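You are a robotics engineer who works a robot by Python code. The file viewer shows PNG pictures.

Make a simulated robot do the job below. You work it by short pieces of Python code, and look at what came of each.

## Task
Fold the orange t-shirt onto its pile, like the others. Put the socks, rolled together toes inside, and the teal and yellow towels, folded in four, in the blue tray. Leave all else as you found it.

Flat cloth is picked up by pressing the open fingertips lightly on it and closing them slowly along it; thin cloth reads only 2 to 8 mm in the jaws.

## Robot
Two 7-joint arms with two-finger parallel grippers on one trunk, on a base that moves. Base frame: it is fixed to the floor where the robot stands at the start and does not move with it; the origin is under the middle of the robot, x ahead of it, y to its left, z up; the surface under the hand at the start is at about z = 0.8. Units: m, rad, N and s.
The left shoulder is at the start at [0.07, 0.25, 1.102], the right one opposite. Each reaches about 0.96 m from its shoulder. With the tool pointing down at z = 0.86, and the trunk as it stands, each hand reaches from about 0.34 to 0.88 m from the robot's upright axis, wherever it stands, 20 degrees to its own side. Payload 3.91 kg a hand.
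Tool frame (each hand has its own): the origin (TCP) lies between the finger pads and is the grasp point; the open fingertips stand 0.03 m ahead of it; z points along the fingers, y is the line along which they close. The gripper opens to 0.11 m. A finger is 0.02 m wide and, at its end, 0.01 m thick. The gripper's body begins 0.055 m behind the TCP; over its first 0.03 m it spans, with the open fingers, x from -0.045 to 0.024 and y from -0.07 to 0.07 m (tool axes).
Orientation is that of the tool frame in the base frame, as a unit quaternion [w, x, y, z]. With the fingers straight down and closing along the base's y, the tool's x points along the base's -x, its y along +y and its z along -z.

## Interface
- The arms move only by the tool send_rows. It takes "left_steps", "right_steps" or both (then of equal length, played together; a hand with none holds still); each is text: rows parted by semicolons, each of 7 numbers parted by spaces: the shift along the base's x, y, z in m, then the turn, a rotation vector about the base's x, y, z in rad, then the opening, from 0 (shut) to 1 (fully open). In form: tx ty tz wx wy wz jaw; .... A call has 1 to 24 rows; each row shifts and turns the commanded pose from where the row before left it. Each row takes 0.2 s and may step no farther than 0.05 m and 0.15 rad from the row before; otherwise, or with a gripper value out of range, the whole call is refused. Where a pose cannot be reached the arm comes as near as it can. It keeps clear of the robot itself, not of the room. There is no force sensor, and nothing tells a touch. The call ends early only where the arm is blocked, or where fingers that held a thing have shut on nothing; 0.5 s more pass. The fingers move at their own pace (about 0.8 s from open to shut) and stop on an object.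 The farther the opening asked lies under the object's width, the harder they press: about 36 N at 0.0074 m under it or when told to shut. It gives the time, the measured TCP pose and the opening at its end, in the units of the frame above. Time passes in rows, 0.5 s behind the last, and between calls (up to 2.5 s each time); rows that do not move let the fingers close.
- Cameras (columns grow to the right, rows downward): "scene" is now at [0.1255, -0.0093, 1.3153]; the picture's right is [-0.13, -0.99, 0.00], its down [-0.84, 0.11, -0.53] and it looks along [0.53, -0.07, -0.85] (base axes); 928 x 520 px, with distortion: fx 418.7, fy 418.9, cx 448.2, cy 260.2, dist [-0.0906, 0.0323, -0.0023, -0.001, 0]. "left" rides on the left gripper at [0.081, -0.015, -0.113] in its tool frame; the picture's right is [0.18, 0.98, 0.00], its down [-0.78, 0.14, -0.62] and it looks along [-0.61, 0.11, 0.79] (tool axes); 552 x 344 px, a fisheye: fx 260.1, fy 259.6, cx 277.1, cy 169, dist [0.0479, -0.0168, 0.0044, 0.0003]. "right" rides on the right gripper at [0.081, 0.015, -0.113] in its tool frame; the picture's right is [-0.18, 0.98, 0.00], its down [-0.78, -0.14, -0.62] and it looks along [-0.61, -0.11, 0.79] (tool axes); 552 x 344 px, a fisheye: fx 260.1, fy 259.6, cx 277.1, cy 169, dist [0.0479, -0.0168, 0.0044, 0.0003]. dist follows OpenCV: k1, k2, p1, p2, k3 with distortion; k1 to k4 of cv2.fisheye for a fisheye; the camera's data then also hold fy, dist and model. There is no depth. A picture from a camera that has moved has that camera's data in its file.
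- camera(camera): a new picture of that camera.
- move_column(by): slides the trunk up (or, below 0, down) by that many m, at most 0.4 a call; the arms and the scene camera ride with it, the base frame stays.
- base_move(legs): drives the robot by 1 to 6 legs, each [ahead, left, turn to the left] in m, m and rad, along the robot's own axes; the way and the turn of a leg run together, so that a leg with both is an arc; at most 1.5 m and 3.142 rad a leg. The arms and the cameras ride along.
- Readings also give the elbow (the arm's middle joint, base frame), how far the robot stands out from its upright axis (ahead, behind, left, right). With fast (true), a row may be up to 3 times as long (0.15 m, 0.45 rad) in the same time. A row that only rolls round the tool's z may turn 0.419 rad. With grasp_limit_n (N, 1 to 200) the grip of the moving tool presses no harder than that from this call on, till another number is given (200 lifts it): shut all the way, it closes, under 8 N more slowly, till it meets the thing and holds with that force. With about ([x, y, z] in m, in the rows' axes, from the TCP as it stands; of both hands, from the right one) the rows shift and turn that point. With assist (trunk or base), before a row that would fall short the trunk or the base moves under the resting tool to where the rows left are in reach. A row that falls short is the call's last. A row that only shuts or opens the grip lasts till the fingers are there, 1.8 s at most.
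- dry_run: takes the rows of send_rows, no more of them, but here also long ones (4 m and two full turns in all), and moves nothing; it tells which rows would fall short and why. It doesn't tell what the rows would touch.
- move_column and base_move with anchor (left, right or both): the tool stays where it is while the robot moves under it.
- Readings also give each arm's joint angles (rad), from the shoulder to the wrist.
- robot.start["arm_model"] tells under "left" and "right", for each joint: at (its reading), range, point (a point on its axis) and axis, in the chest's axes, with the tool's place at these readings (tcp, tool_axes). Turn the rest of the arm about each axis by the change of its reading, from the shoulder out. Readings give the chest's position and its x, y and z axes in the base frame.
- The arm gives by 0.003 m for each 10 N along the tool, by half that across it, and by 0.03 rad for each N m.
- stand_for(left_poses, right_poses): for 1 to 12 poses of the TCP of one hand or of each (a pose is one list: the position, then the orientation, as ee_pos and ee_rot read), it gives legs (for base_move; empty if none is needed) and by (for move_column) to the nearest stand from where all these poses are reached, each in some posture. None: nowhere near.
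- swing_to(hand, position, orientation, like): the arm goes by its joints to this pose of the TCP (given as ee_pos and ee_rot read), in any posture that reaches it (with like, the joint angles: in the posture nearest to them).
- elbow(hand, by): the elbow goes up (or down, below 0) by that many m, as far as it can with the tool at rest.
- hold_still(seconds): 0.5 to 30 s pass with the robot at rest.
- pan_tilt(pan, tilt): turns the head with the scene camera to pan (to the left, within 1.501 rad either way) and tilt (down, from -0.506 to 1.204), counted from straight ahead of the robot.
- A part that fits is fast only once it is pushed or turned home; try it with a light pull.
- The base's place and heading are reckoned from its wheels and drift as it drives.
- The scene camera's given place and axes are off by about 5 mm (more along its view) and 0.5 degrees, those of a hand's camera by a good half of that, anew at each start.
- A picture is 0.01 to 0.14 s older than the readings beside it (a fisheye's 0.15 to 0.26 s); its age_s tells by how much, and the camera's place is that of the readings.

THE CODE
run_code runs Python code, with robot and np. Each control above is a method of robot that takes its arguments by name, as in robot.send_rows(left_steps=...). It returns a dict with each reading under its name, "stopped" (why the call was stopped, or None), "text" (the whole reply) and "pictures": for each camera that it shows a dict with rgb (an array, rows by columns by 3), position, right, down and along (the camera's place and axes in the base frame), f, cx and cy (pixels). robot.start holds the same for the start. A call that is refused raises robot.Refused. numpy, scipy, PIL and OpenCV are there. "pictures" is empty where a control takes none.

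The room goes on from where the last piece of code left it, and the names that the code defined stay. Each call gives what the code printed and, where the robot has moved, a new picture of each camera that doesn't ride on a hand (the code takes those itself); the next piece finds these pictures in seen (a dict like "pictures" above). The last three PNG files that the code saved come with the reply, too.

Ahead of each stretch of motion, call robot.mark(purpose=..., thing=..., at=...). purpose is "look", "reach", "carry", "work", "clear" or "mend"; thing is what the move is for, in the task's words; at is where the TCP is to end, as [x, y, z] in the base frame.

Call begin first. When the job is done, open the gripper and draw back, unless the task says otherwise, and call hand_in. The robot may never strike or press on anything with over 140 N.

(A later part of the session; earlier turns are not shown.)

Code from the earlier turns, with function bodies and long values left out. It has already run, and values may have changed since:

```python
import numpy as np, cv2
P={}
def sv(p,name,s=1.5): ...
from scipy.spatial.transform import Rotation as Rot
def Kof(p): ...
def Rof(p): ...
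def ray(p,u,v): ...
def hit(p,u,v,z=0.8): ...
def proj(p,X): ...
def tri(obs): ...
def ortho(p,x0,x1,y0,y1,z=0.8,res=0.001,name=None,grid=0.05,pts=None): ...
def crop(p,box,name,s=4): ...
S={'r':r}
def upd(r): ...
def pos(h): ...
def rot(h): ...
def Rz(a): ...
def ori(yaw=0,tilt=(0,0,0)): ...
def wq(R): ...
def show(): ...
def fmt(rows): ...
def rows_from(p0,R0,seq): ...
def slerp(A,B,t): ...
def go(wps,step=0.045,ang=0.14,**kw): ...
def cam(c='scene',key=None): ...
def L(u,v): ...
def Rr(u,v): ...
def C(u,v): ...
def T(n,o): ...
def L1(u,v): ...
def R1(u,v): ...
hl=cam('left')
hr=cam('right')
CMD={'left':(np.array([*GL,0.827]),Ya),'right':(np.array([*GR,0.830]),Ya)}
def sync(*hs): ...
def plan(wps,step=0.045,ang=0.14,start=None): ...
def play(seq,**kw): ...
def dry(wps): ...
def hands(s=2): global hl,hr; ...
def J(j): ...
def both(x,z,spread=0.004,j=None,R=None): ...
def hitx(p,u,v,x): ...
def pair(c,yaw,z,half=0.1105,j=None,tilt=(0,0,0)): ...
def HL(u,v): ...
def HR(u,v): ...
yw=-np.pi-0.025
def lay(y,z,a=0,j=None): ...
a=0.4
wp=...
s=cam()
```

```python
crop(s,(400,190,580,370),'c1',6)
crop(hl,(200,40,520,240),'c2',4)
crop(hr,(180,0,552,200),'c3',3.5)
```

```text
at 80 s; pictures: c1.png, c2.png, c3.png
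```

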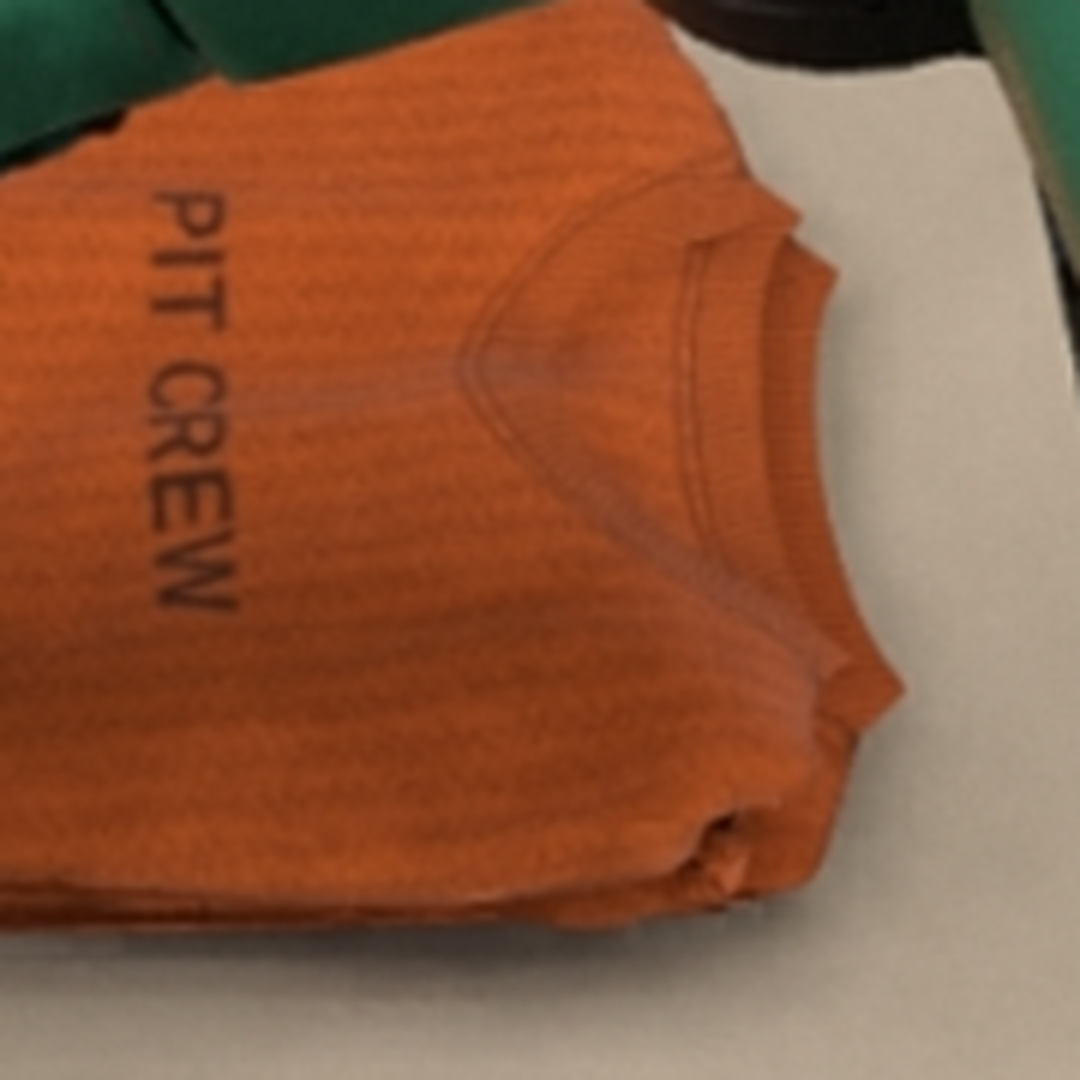

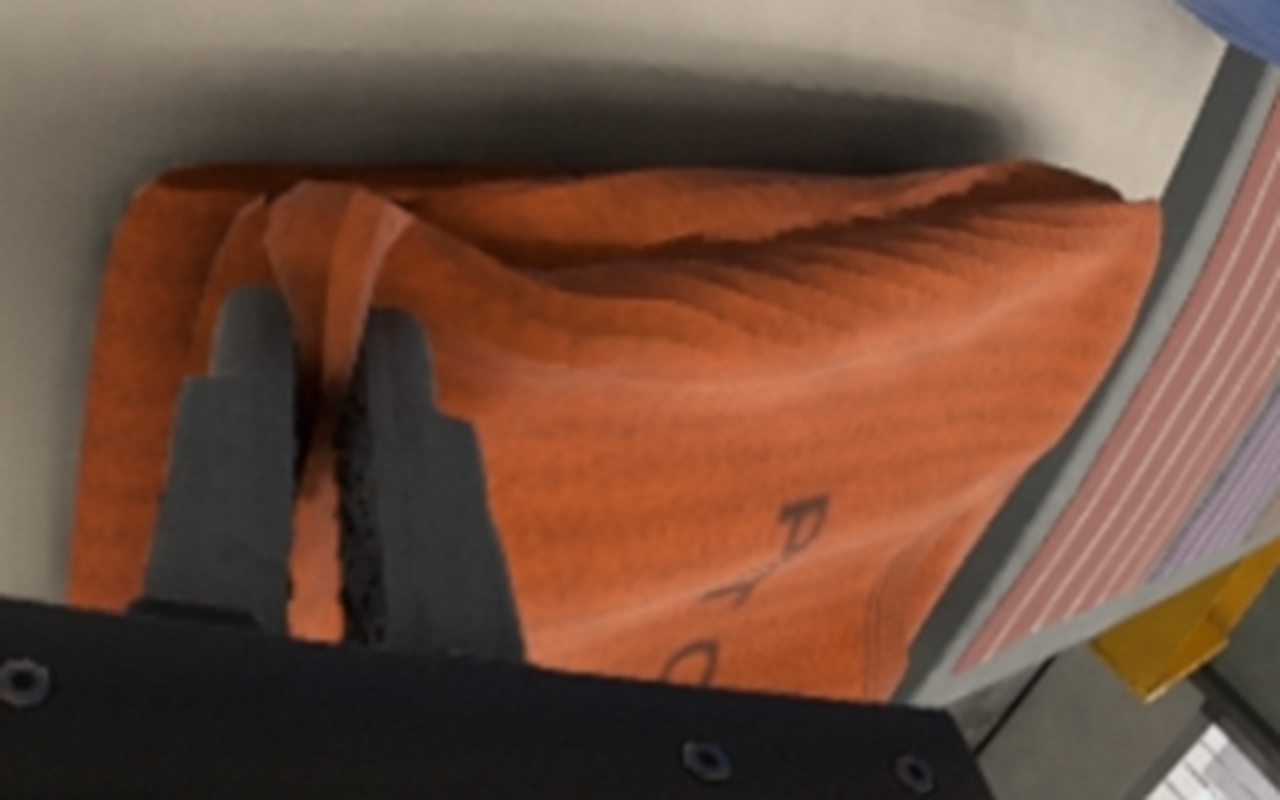

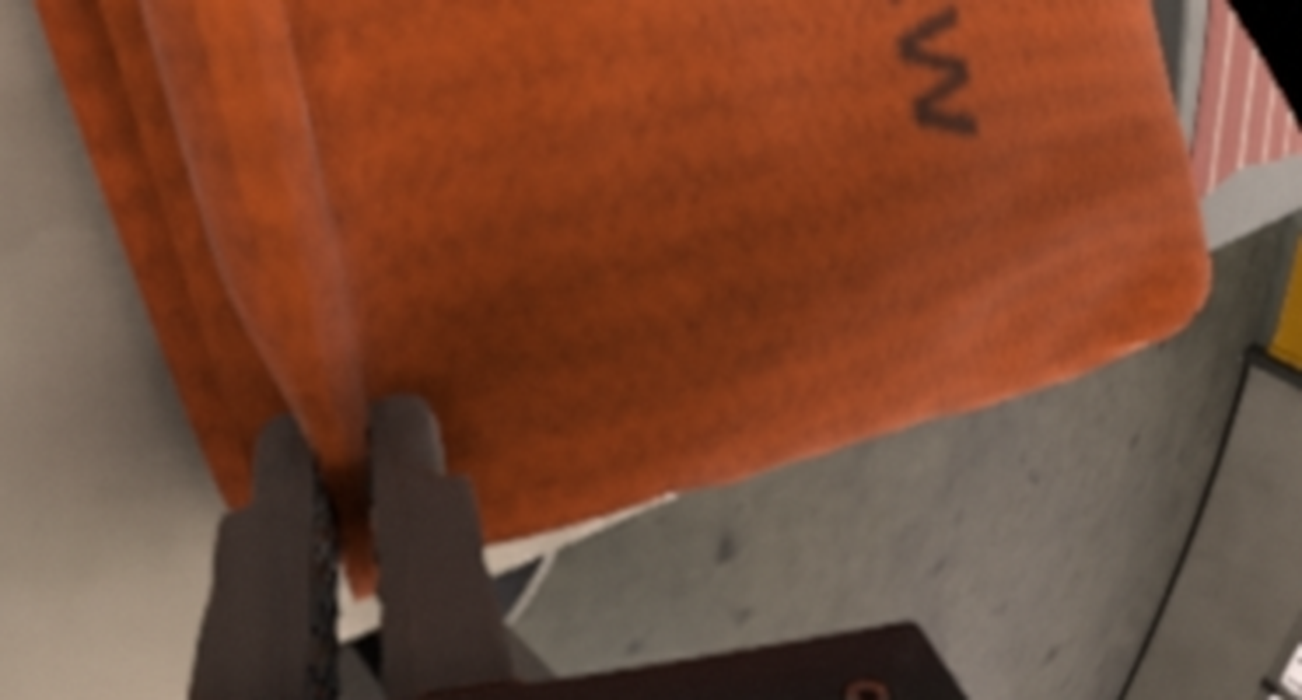

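```python
robot.mark(purpose='clear',thing='orange t-shirt',at=[0.50,-0.98,1.03])
w3=[lay(-1.073,0.878,a,j=0.25),dict(lay(-1.048,0.915,a,j=0.3),step=0.025),
 {'left':([0.49,-1.0,1.02],ori(yw+0.75,(-0.1,0,0)),0.5),'right':([0.32,-1.14,1.05],ori(yw+0.75,(-0.1,0,0)),0.5)}]
dry(w3)
go(w3)
hands()
s=cam();crop(s,(260,120,660,400),'c1',3)
```

```text
5 rows: every row is in reach
left rows 9 at [ 0.4916 -0.9989  1.02  ] err [0.0016 0.0011 0.    ] rot err 0.009 open 0.0547
right rows 9 at [ 0.321  -1.1381  1.0494] err [ 0.001   0.0019 -0.0006] rot err 0.004 open 0.0554
at 83 s; pictures: scene, hands.png, c1.png
```

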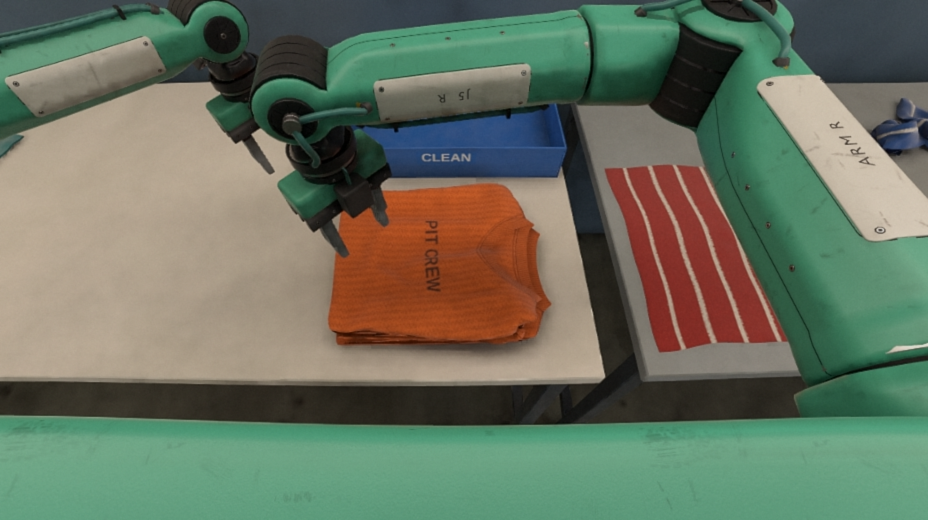

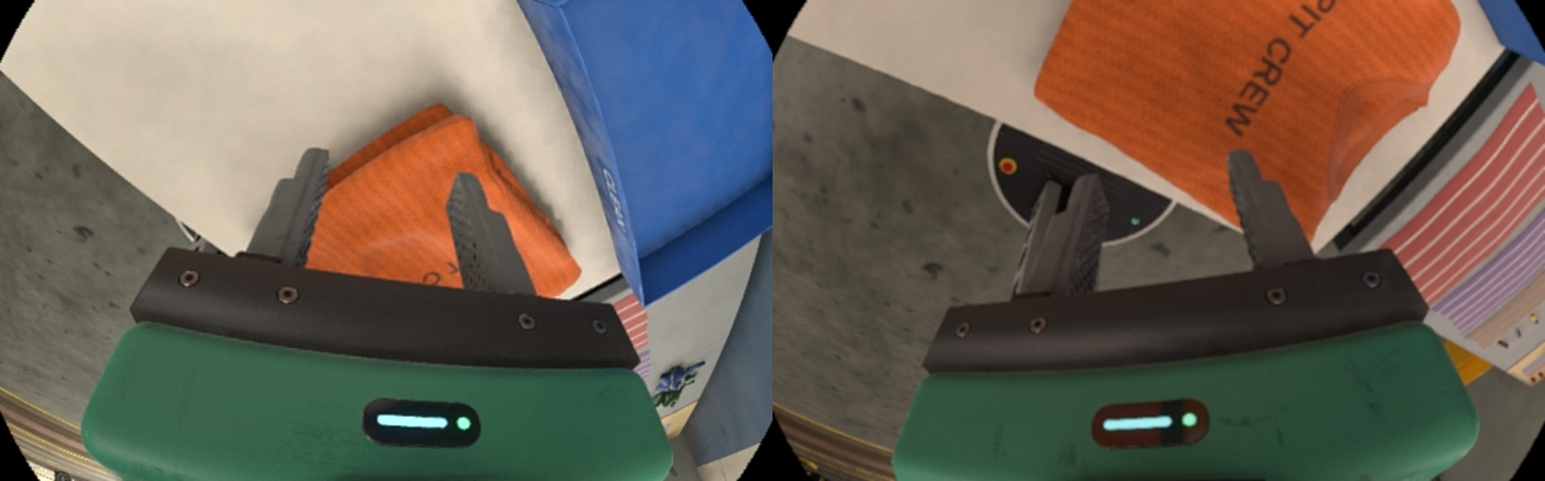

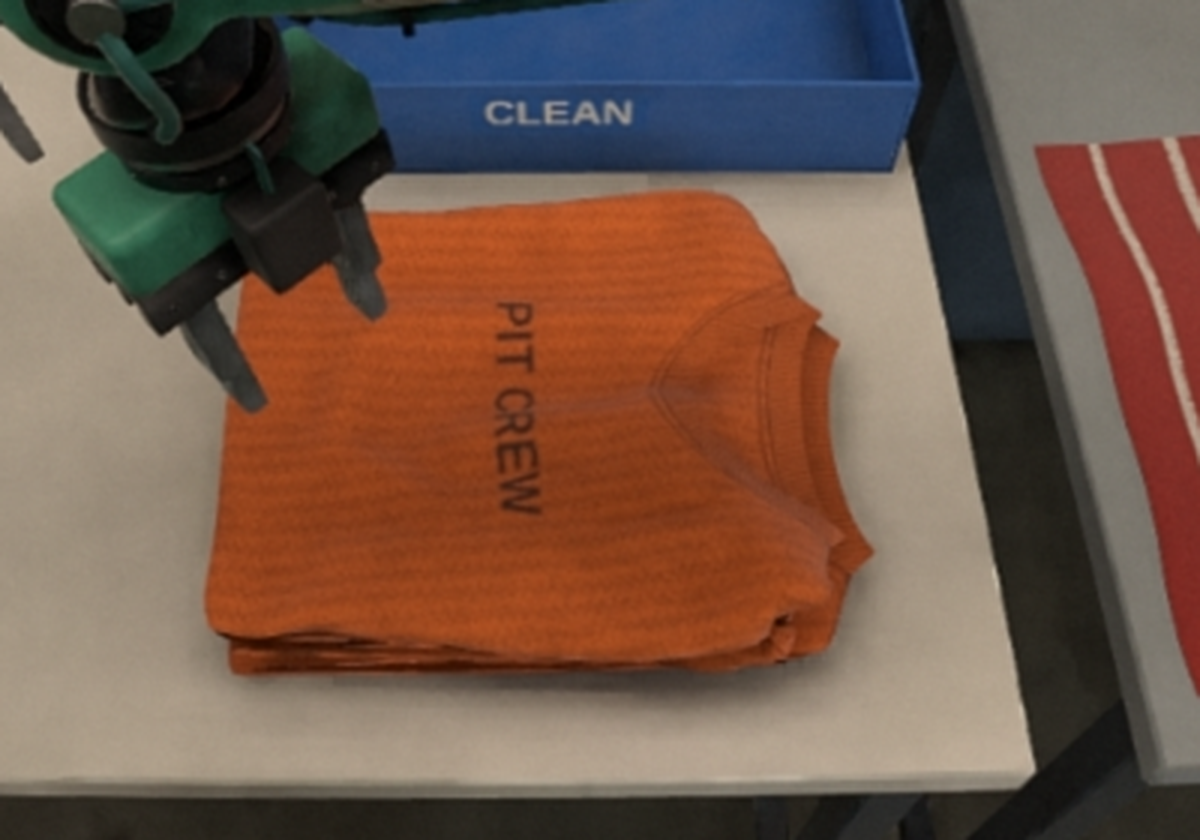

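```python
P['s4']=s;P['hr4']=hr
crop(hr,(170,0,520,200),'c2',4)
def C3(u,v): return (s,260+u/3-0.33,120+v/3-0.33)
T('W end',[HR(1240,135),C3(505,515)])
T('collar low',[HR(1340,92),C3(652,390)])
T('neck pt far',[HR(1428,105),C3(822,318)])
T('fold near corner',[HR(1035,95),C3(208,625)])
T('far shoulder',[HR(1460,25),C3(735,200)])
T('near shoulder',[HR(1312,238),C3(825,595)])
ortho(s,0.15,0.65,-1.6,-0.95,z=0.85,name='o1',grid=0.05,res=0.0006)
```

```text
W end [ 0.3211 -1.2282  0.8725] [0.0071 0.0071]
collar low [ 0.4122 -1.309   0.844 ] [0.0004 0.0004]
neck pt far [ 0.4742 -1.4229  0.8334] [0.0029 0.0029]
fold near corner [ 0.2656 -1.0645  0.8516] [0.0008 0.0008]
far shoulder [ 0.5631 -1.3751  0.8445] [0.0017 0.0017]
near shoulder [ 0.2675 -1.3898  0.8708] [0.0032 0.0032]
at 83 s; pictures: c2.png, o1.png
```

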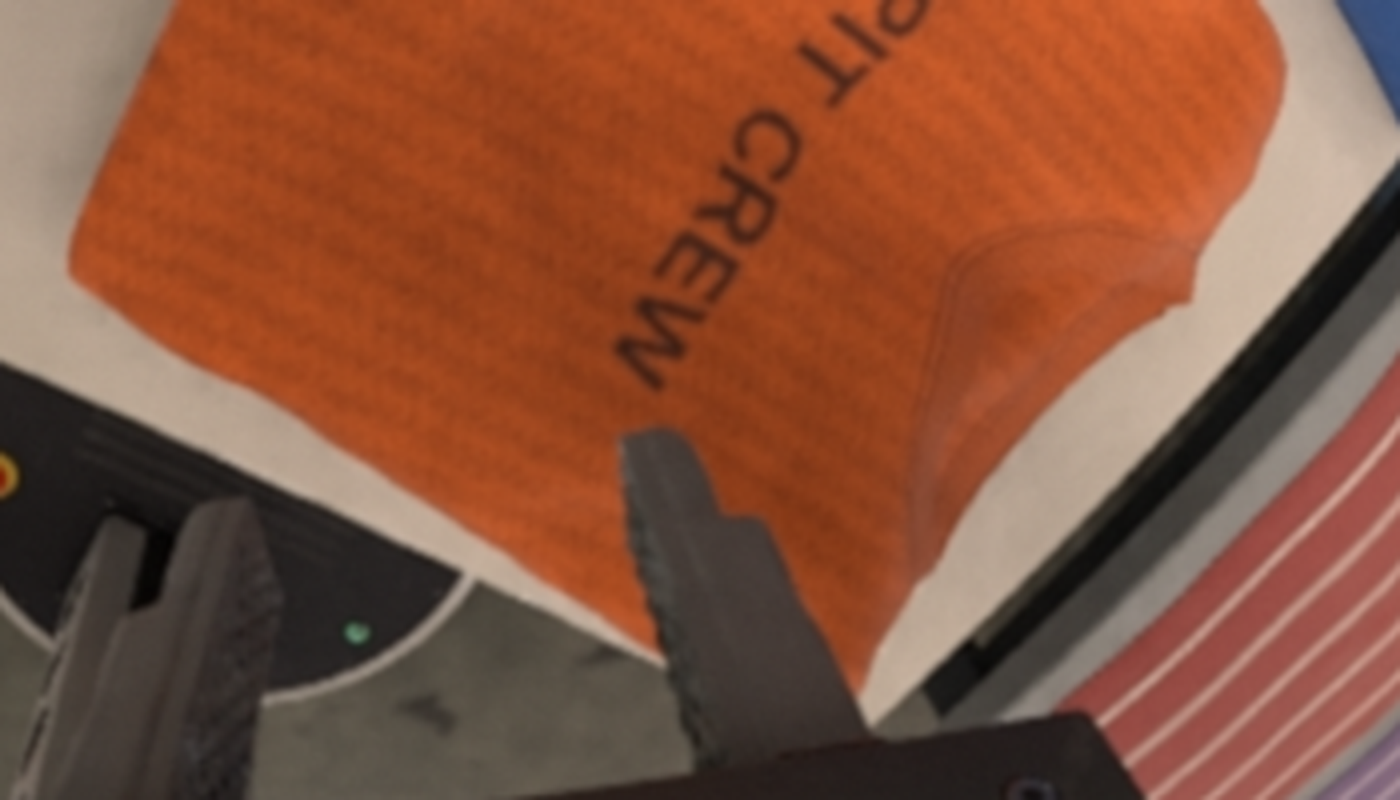

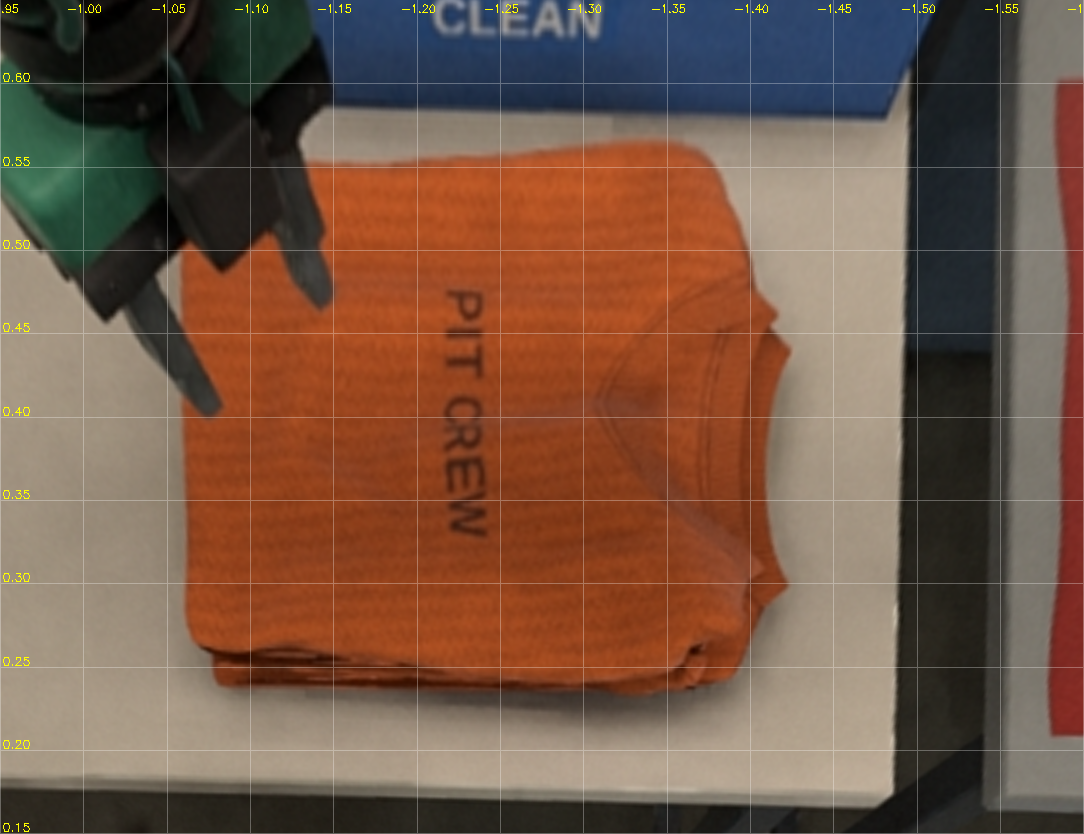

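```python
def R4(u,v): return (hr,170+u/4-0.375,v/4-0.375)
crop(s,(410,205,460,305),'c1',10)
T('W tip',[R4(662,388),C3(541,514)])
T('T tip',[R4(838,105),C3(534,370)])
T('E tip',[R4(712,312),C3(540,478)])
crop(hl,(200,50,460,230),'c2',5)
```

```text
W tip [ 0.3225 -1.2423  0.8612] [0.0005 0.0005]
T tip [ 0.4292 -1.2399  0.8442] [0.0004 0.0004]
E tip [ 0.3505 -1.2431  0.8532] [0.0017 0.0017]
at 83 s; pictures: c1.png, c2.png
```

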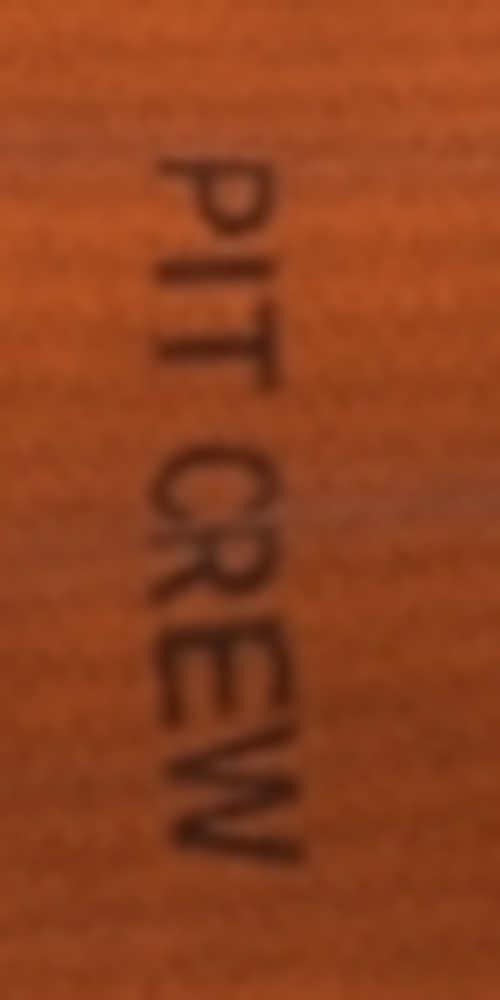

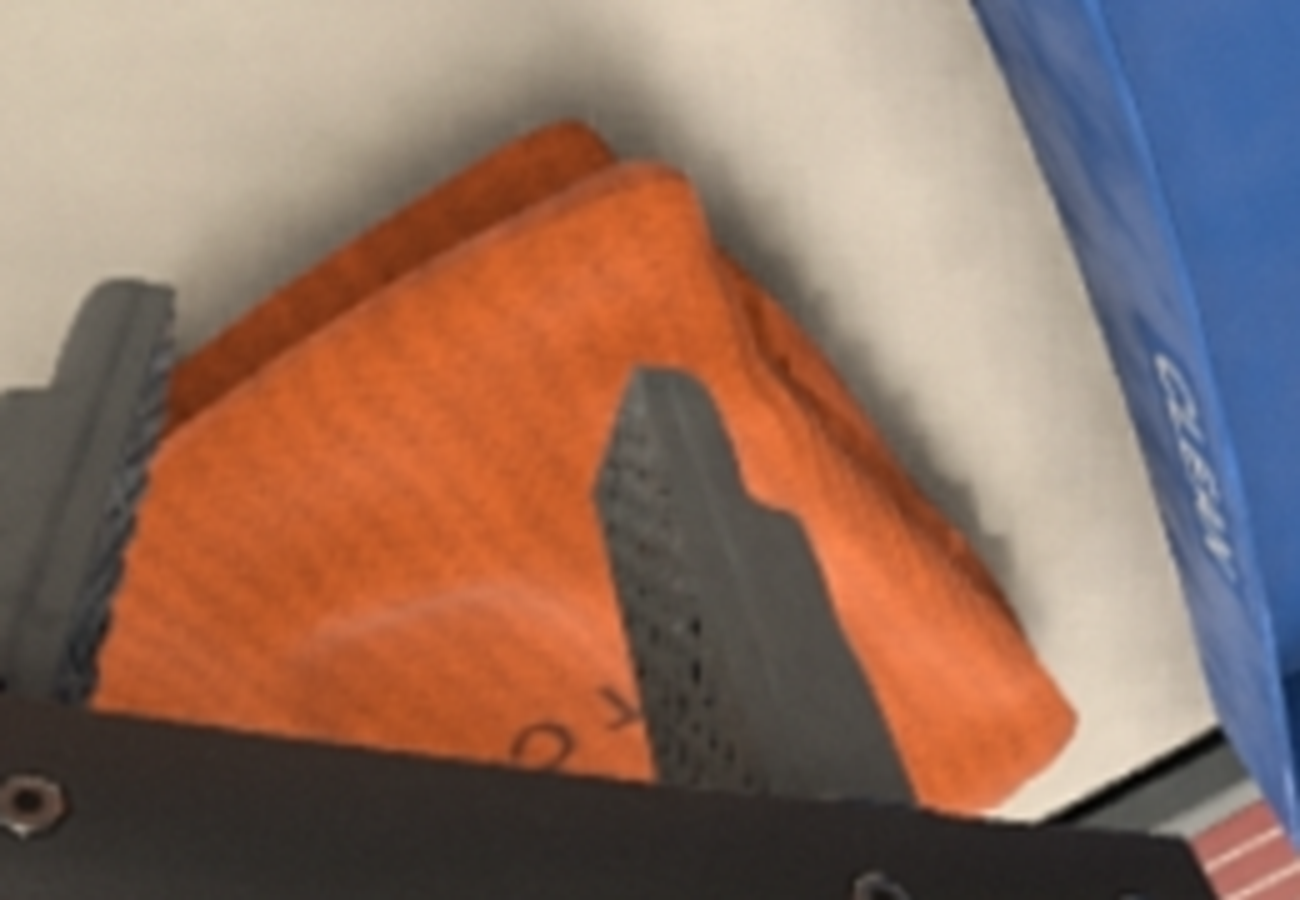

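```python
def frame(z,x):
    z=np.array(z,float);z/=np.linalg.norm(z);x=np.array(x,float);x-=z*(x@z);x/=np.linalg.norm(x)
    return Rot.from_matrix(np.stack([x,np.cross(z,x),z],1))
def shifted(wps,d):
    return [{k:((None if v[0] is None else np.array(v[0])+np.r_[d,0],v[1],v[2]) if k in('left','right') else v) for k,v in w.items()} for w in wps]
def dry(wps,step=0.35,ang=1.0):
    seq=plan(wps,step=step,ang=ang)
    r=robot.dry_run(**{h+'_steps':fmt(rows_from(*CMD[h],seq[h])) for h in seq}); print(len(seq[list(seq)[0]]),'rows:',r['text'][:900])
af=0.45; f=np.array([np.cos(af),np.sin(af),0]); m=np.array([-f[1],f[0],0])
M0=frame(m,[0,0,1]); MP=np.array([0.42,0.09,0.96])
def roll(R,a): return R*Rz(a)
for bx,by in [(-0.10,0.10),(-0.08,0.2)]:
    d=np.array([-0.128-bx,-1.24-by])
    w=[{'right':([0.40,-0.15,0.84],ori(-1.04),None),'left':([0.587,0.13,0.84],ori(-1.6),None)},
       {'right':([0.29,0.0,0.84],None,None),'left':([0.475,0.29,0.84],None,None)},
       {'right':(MP-0.13*m+[0,-0.05,0.02],M0,None),'left':([0.29,0.0,0.9],ori(-1.04),None)},
       {'left':([0.29,0.0,0.83],None,None)},
       {'right':(MP,M0,None),'left':(MP+[0,0,0.05],None,None)},
       {'left':([0.475,0.29,0.84],ori(0),None)}]+[{'right':(None,roll(M0,a),None)} for a in (1,2,3,4,4.6,4.9,5.2,5.5,5.8)]
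    dry(shifted(w,d))
```

```text
18 rows: right hand would fall short: row 18 (row 18: joint 3, 7 at its end (1 is at the shoulder); short by 0.001 m and 0.227 rad; another posture of the arm reaches the last pose; with assist the robot looks for a place from which the rows are in reach)
18 rows: right hand would fall short: row 18 (row 18: joint 3, 7 at its end (1 is at the shoulder); short by 0.001 m and 0.244 rad; another posture of the arm reaches the last pose; with assist the robot looks for a place from which the rows are in reach)
at 83 s; pictures: scene
```

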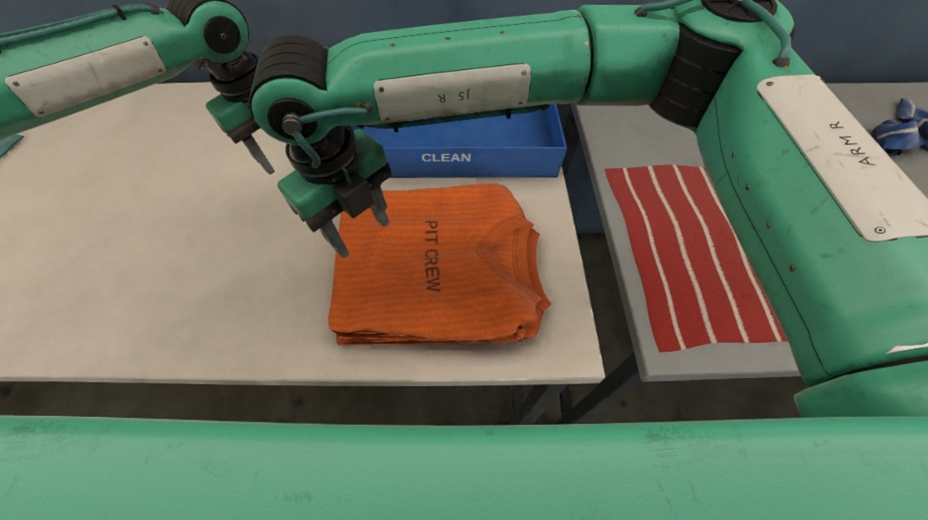

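```python
robot.mark(purpose='reach',thing='socks',at=[0.40,-0.15,0.84])
upd(robot.base_move(legs=[[-0.012,1.35,0]])); sync(); show()
s=cam('scene','s5')
ortho(s,0.15,1.05,-0.4,0.5,z=0.803,name='o1',grid=0.05,res=0.0009)
```

```text
left [0.501  0.3787 1.0204] z [ 0.005 -0.105 -0.994] y [ 0.677 -0.731  0.081] open 0.0547 q [1.538, 0.864, -1.616, 1.702, 1.602, -1.419, -1.557] elb [0.2359, 0.6602, 1.2381]
right [0.3334 0.2358 1.0499] z [ 0.003 -0.102 -0.995] y [ 0.677 -0.732  0.077] open 0.0554 q [1.595, 0.01, -1.609, 1.717, -1.548, 1.628, 0.953] elb [0.3549, -0.117, 1.2562]
base [-0.1126, 0.1202, -0.008] chest [-0.1084, 0.1237, 1.2474] t 90.5 stopped None
at 90 s; pictures: scene, o1.png
```

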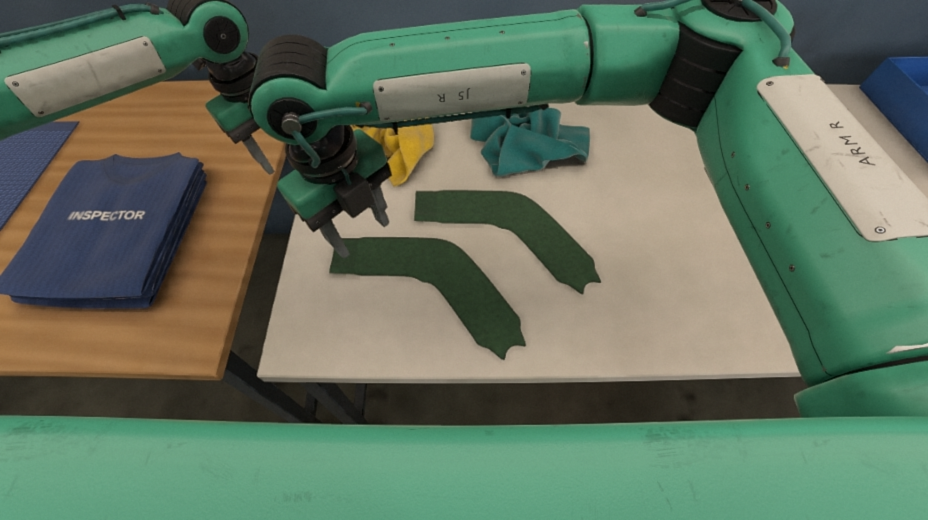

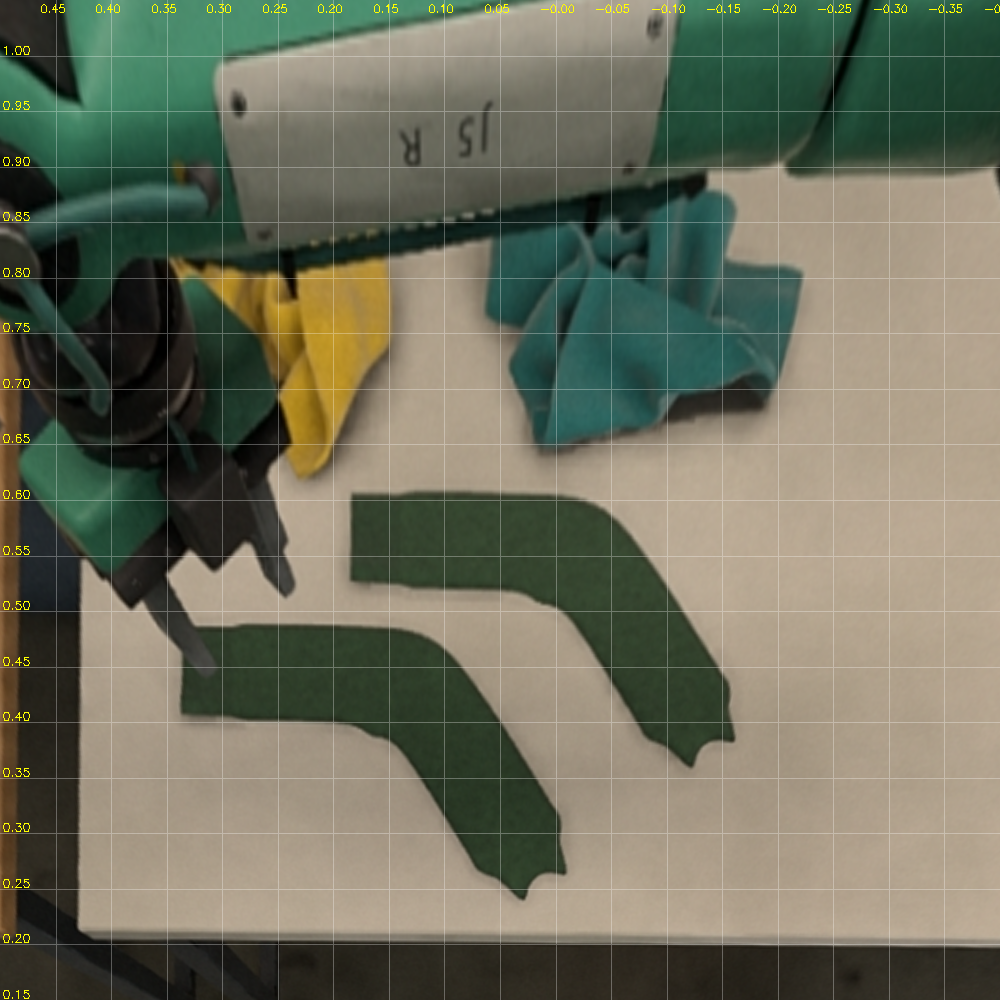

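```python
af=0.55; f=np.array([np.cos(af),np.sin(af),0]); m=np.array([-f[1],f[0],0])
AC=np.array([0.567,0.160]);AT=np.array([0.424,-0.108])
Rc=ori(-np.pi/2);Rt=ori(af-np.pi/2)
robot.mark(purpose='reach',thing='socks',at=[*AT,0.835])
w=[{'right':([0.40,-0.04,0.97],ori(-1.35),0.4),'left':([0.53,0.25,0.97],ori(-1.8),0.42)},{'right':([*AT,0.885],Rt,0.4),'left':([*AC,0.885],Rc,0.42)}]
go(w)
hands()
ortho(hl,0.35,0.7,-0.05,0.4,z=0.803,name='o1',grid=0.05,res=0.0008,pts=[AC])
ortho(hr,0.2,0.6,-0.25,0.15,z=0.803,name='o2',grid=0.05,res=0.0008,pts=[AT])
```

```text
left rows 11 at [0.5673 0.1601 0.8853] err [0.0003 0.0001 0.0003] rot err 0.004 open 0.0458
right rows 11 at [ 0.4247 -0.1082  0.885 ] err [ 0.0007 -0.0002  0.    ] rot err 0.006 open 0.0453
at 94 s; pictures: scene, hands.png, o1.png, o2.png
```

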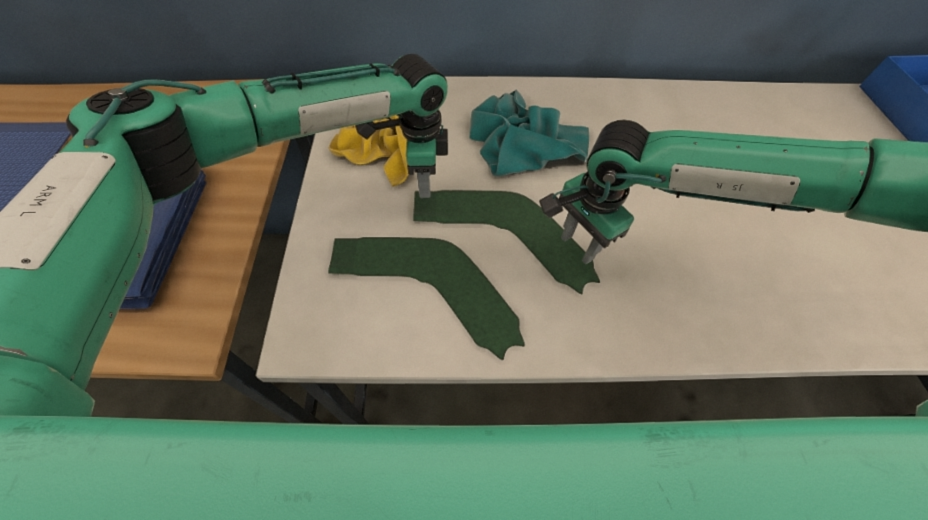

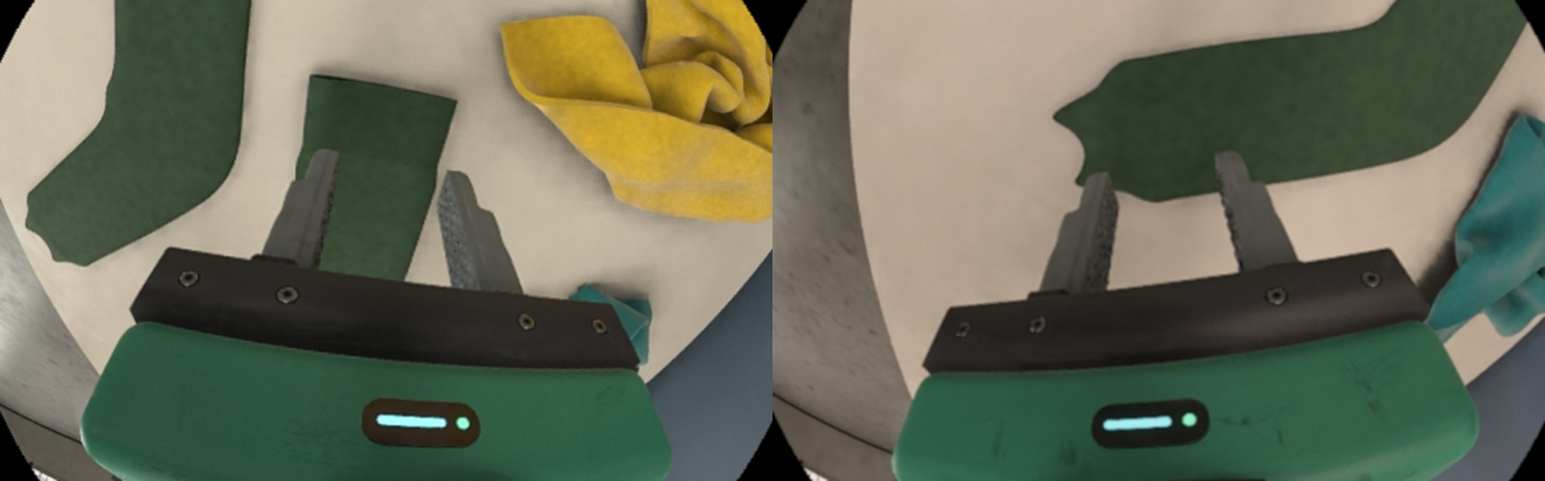

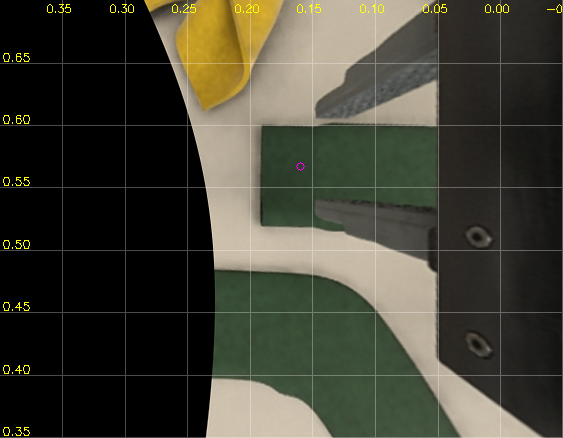

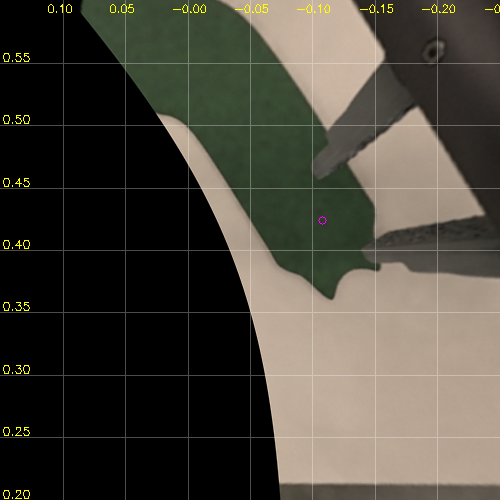

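```python
AC=np.array([0.560,0.166]);AT=np.array([0.420,-0.107])
def pinch(n=3,hs=('left','right')):
    return go([dict({h:J(0) for h in hs},n=n)])
ok=go([{'right':([*AT,0.845],None,None),'left':([*AC,0.842],None,None)},{'right':([*AT,0.832],None,None),'left':([*AC,0.828],None,None),'step':0.008}])
pinch()
D=np.array([-0.1195,0.152])
if min(S['r']['left_opening'],S['r']['right_opening'])>0.002:
    robot.mark(purpose='carry',thing='socks',at=[*(AT+D),0.842])
    def two(t,dz): return {'right':([*(AT+D*t),0.836+dz],None,None),'left':([*(AC+D*t),0.832+dz],None,None)}
    go([two(0.03,0.025),two(0.2,0.04),two(0.85,0.04),dict(two(1,0.012),step=0.015)],step=0.03)
hands()
s=cam();ortho(s,0.15,0.7,-0.25,0.45,z=0.806,name='o1',grid=0.05,res=0.0007)
```

```text
left rows 3 at [0.56   0.1659 0.8311] err [ 0.     -0.0001  0.0031] rot err 0.004 open 0.0456
right rows 3 at [ 0.4202 -0.1068  0.835 ] err [0.0002 0.0002 0.003 ] rot err 0.006 open 0.0442
left rows 3 at [0.5596 0.1651 0.8312] err [-0.0004 -0.0009  0.0032] rot err 0.004 open 0.0037
right rows 3 at [ 0.4206 -0.1069  0.835 ] err [0.0006 0.0001 0.003 ] rot err 0.007 open 0.0032
left rows 11 at [0.4403 0.3189 0.8441] err [-0.0002  0.0009  0.0001] rot err 0.003 open 0.0037
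right rows 11 at [0.3007 0.0456 0.8489] err [0.0002 0.0006 0.0009] rot err 0.005 open 0.003
at 100 s; pictures: scene, hands.png, o1.png
```

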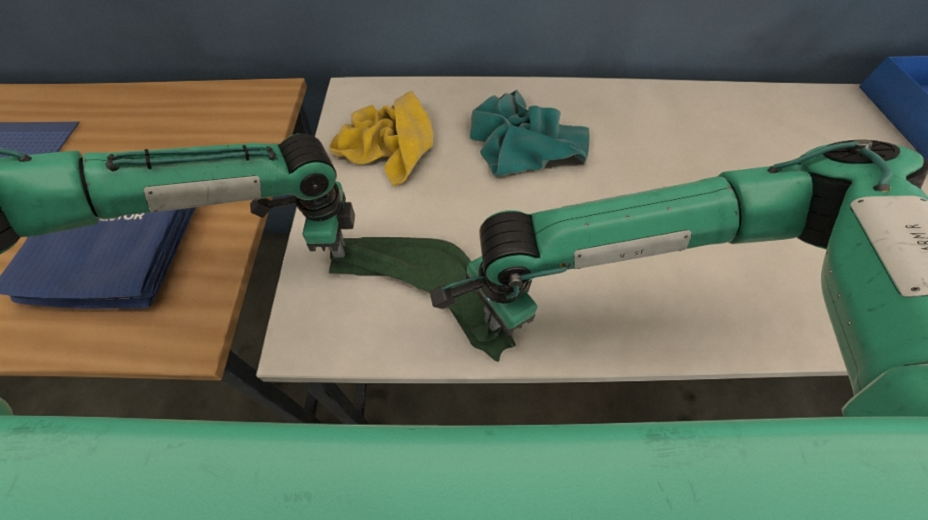

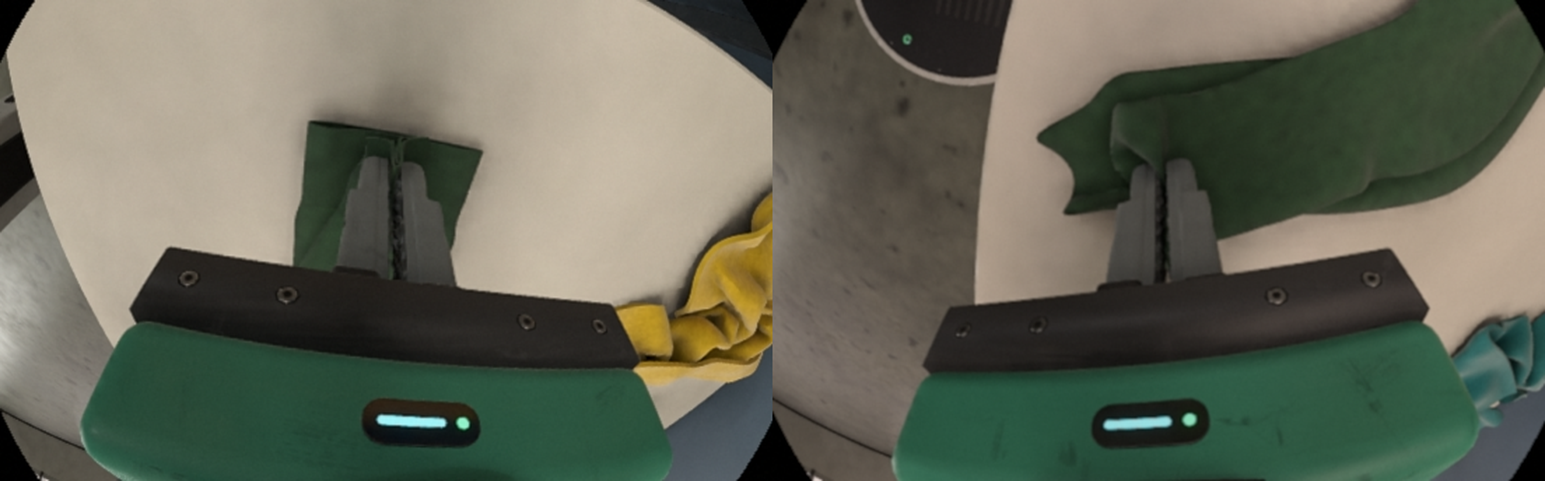

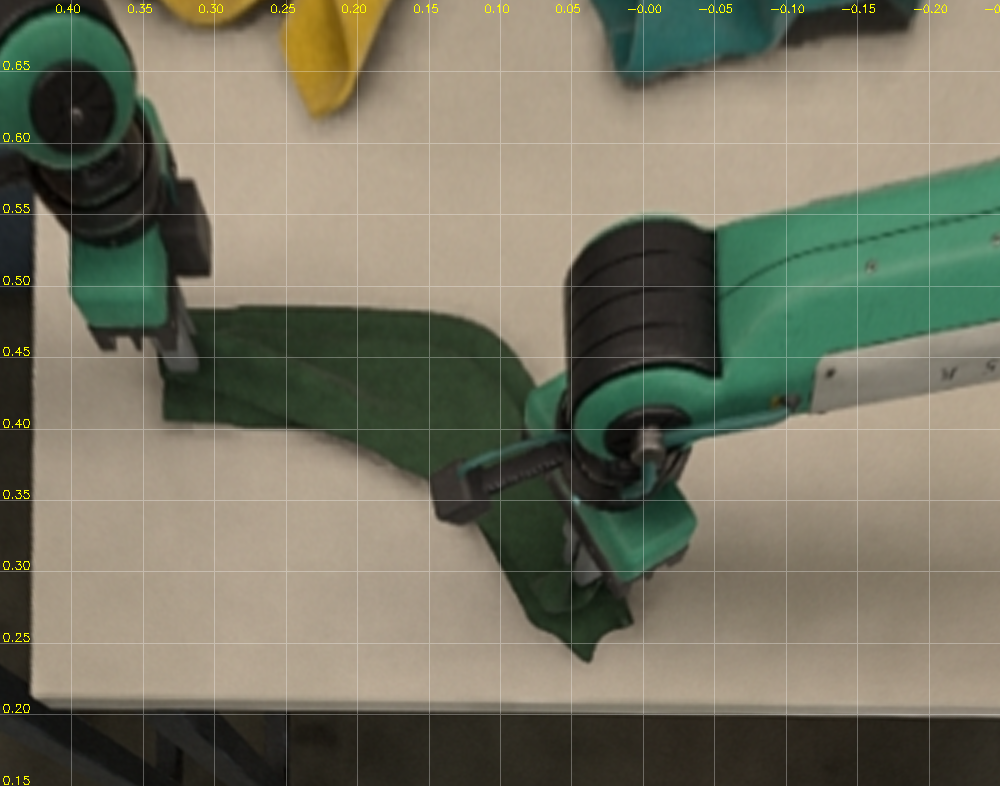

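```python
crop(hr,(160,0,552,200),'c1',3.5)
crop(hl,(170,50,400,200),'c2',5)
```

```text
at 100 s; pictures: c1.png, c2.png
```

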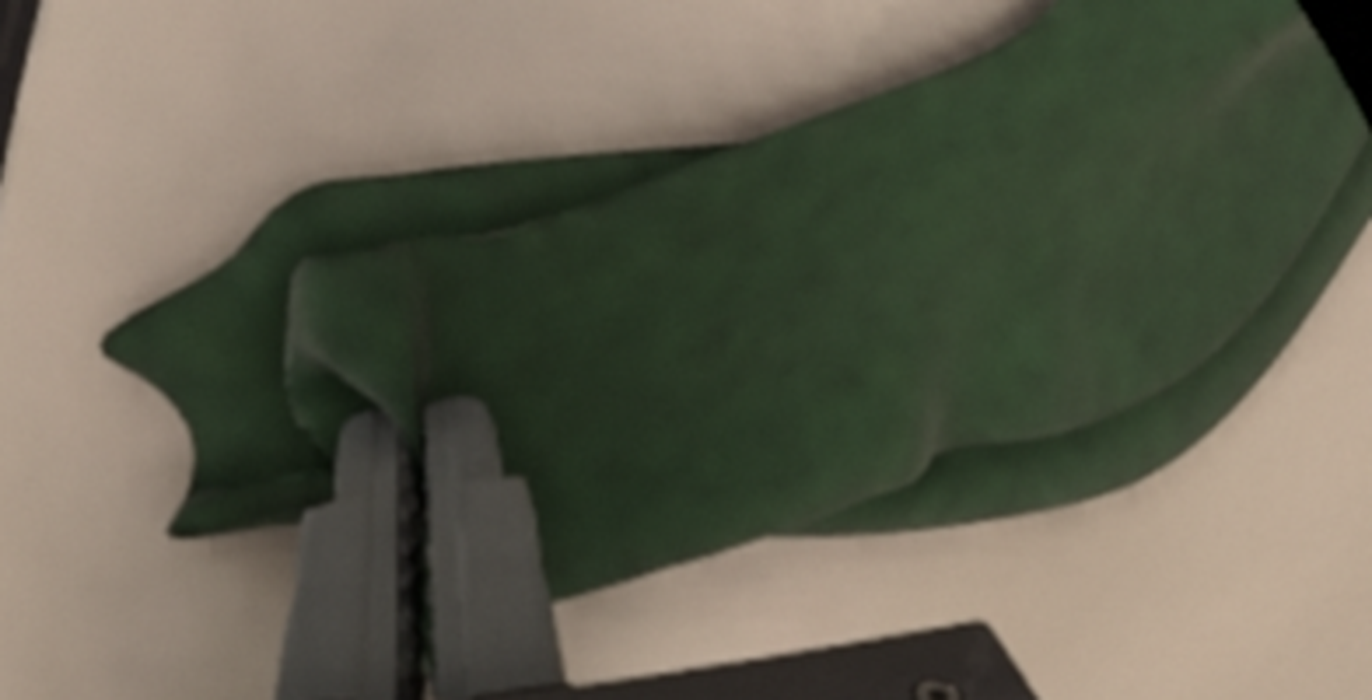

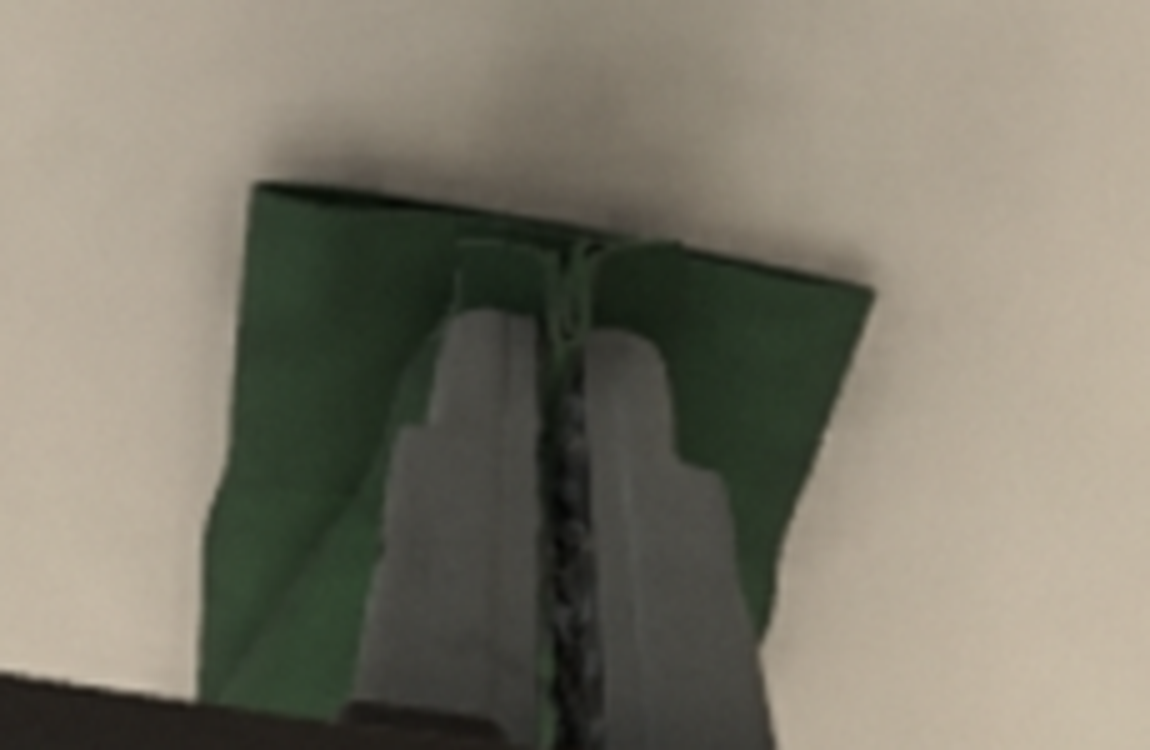

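```python
pr=AT+D+0.016*f[:2]+0.008*m[:2]; pl=AC+D+[0.002,-0.003]
go([{'right':([*pr,0.845],None,None),'left':([*pl,0.84],None,None),'step':0.01},{'right':([*pr,0.839],None,None),'left':([*pl,0.835],None,None)},
    {'right':J(0.42),'left':J(0.42),'n':2}])
robot.mark(purpose='clear',thing='socks',at=[0.44,-0.06,0.96])
M0=frame(m,[0,0,1])
go([{'right':([*pr,0.875],None,None),'left':([*pl,0.875],None,None)},
    {'right':([0.43,-0.10,0.97],slerp(Rt,M0,0.7),0.6),'left':([0.36,0.18,0.93],ori(-1.2),0.5)}])
hands()
s=cam();ortho(s,0.15,0.7,-0.25,0.45,z=0.806,name='o1',grid=0.05,res=0.0007)
```

```text
left rows 5 at [0.4426 0.3162 0.8356] err [0.0001 0.0012 0.0006] rot err 0.004 open 0.0466
right rows 5 at [0.3105 0.0614 0.8399] err [0.0005 0.0012 0.0009] rot err 0.005 open 0.0459
left rows 9 at [0.3599 0.1809 0.9301] err [-0.0001  0.0009  0.0001] rot err 0.007 open 0.0557
right rows 9 at [ 0.4301 -0.0987  0.9704] err [0.0001 0.0013 0.0004] rot err 0.004 open 0.0662
at 109 s; pictures: scene, hands.png, o1.png
```

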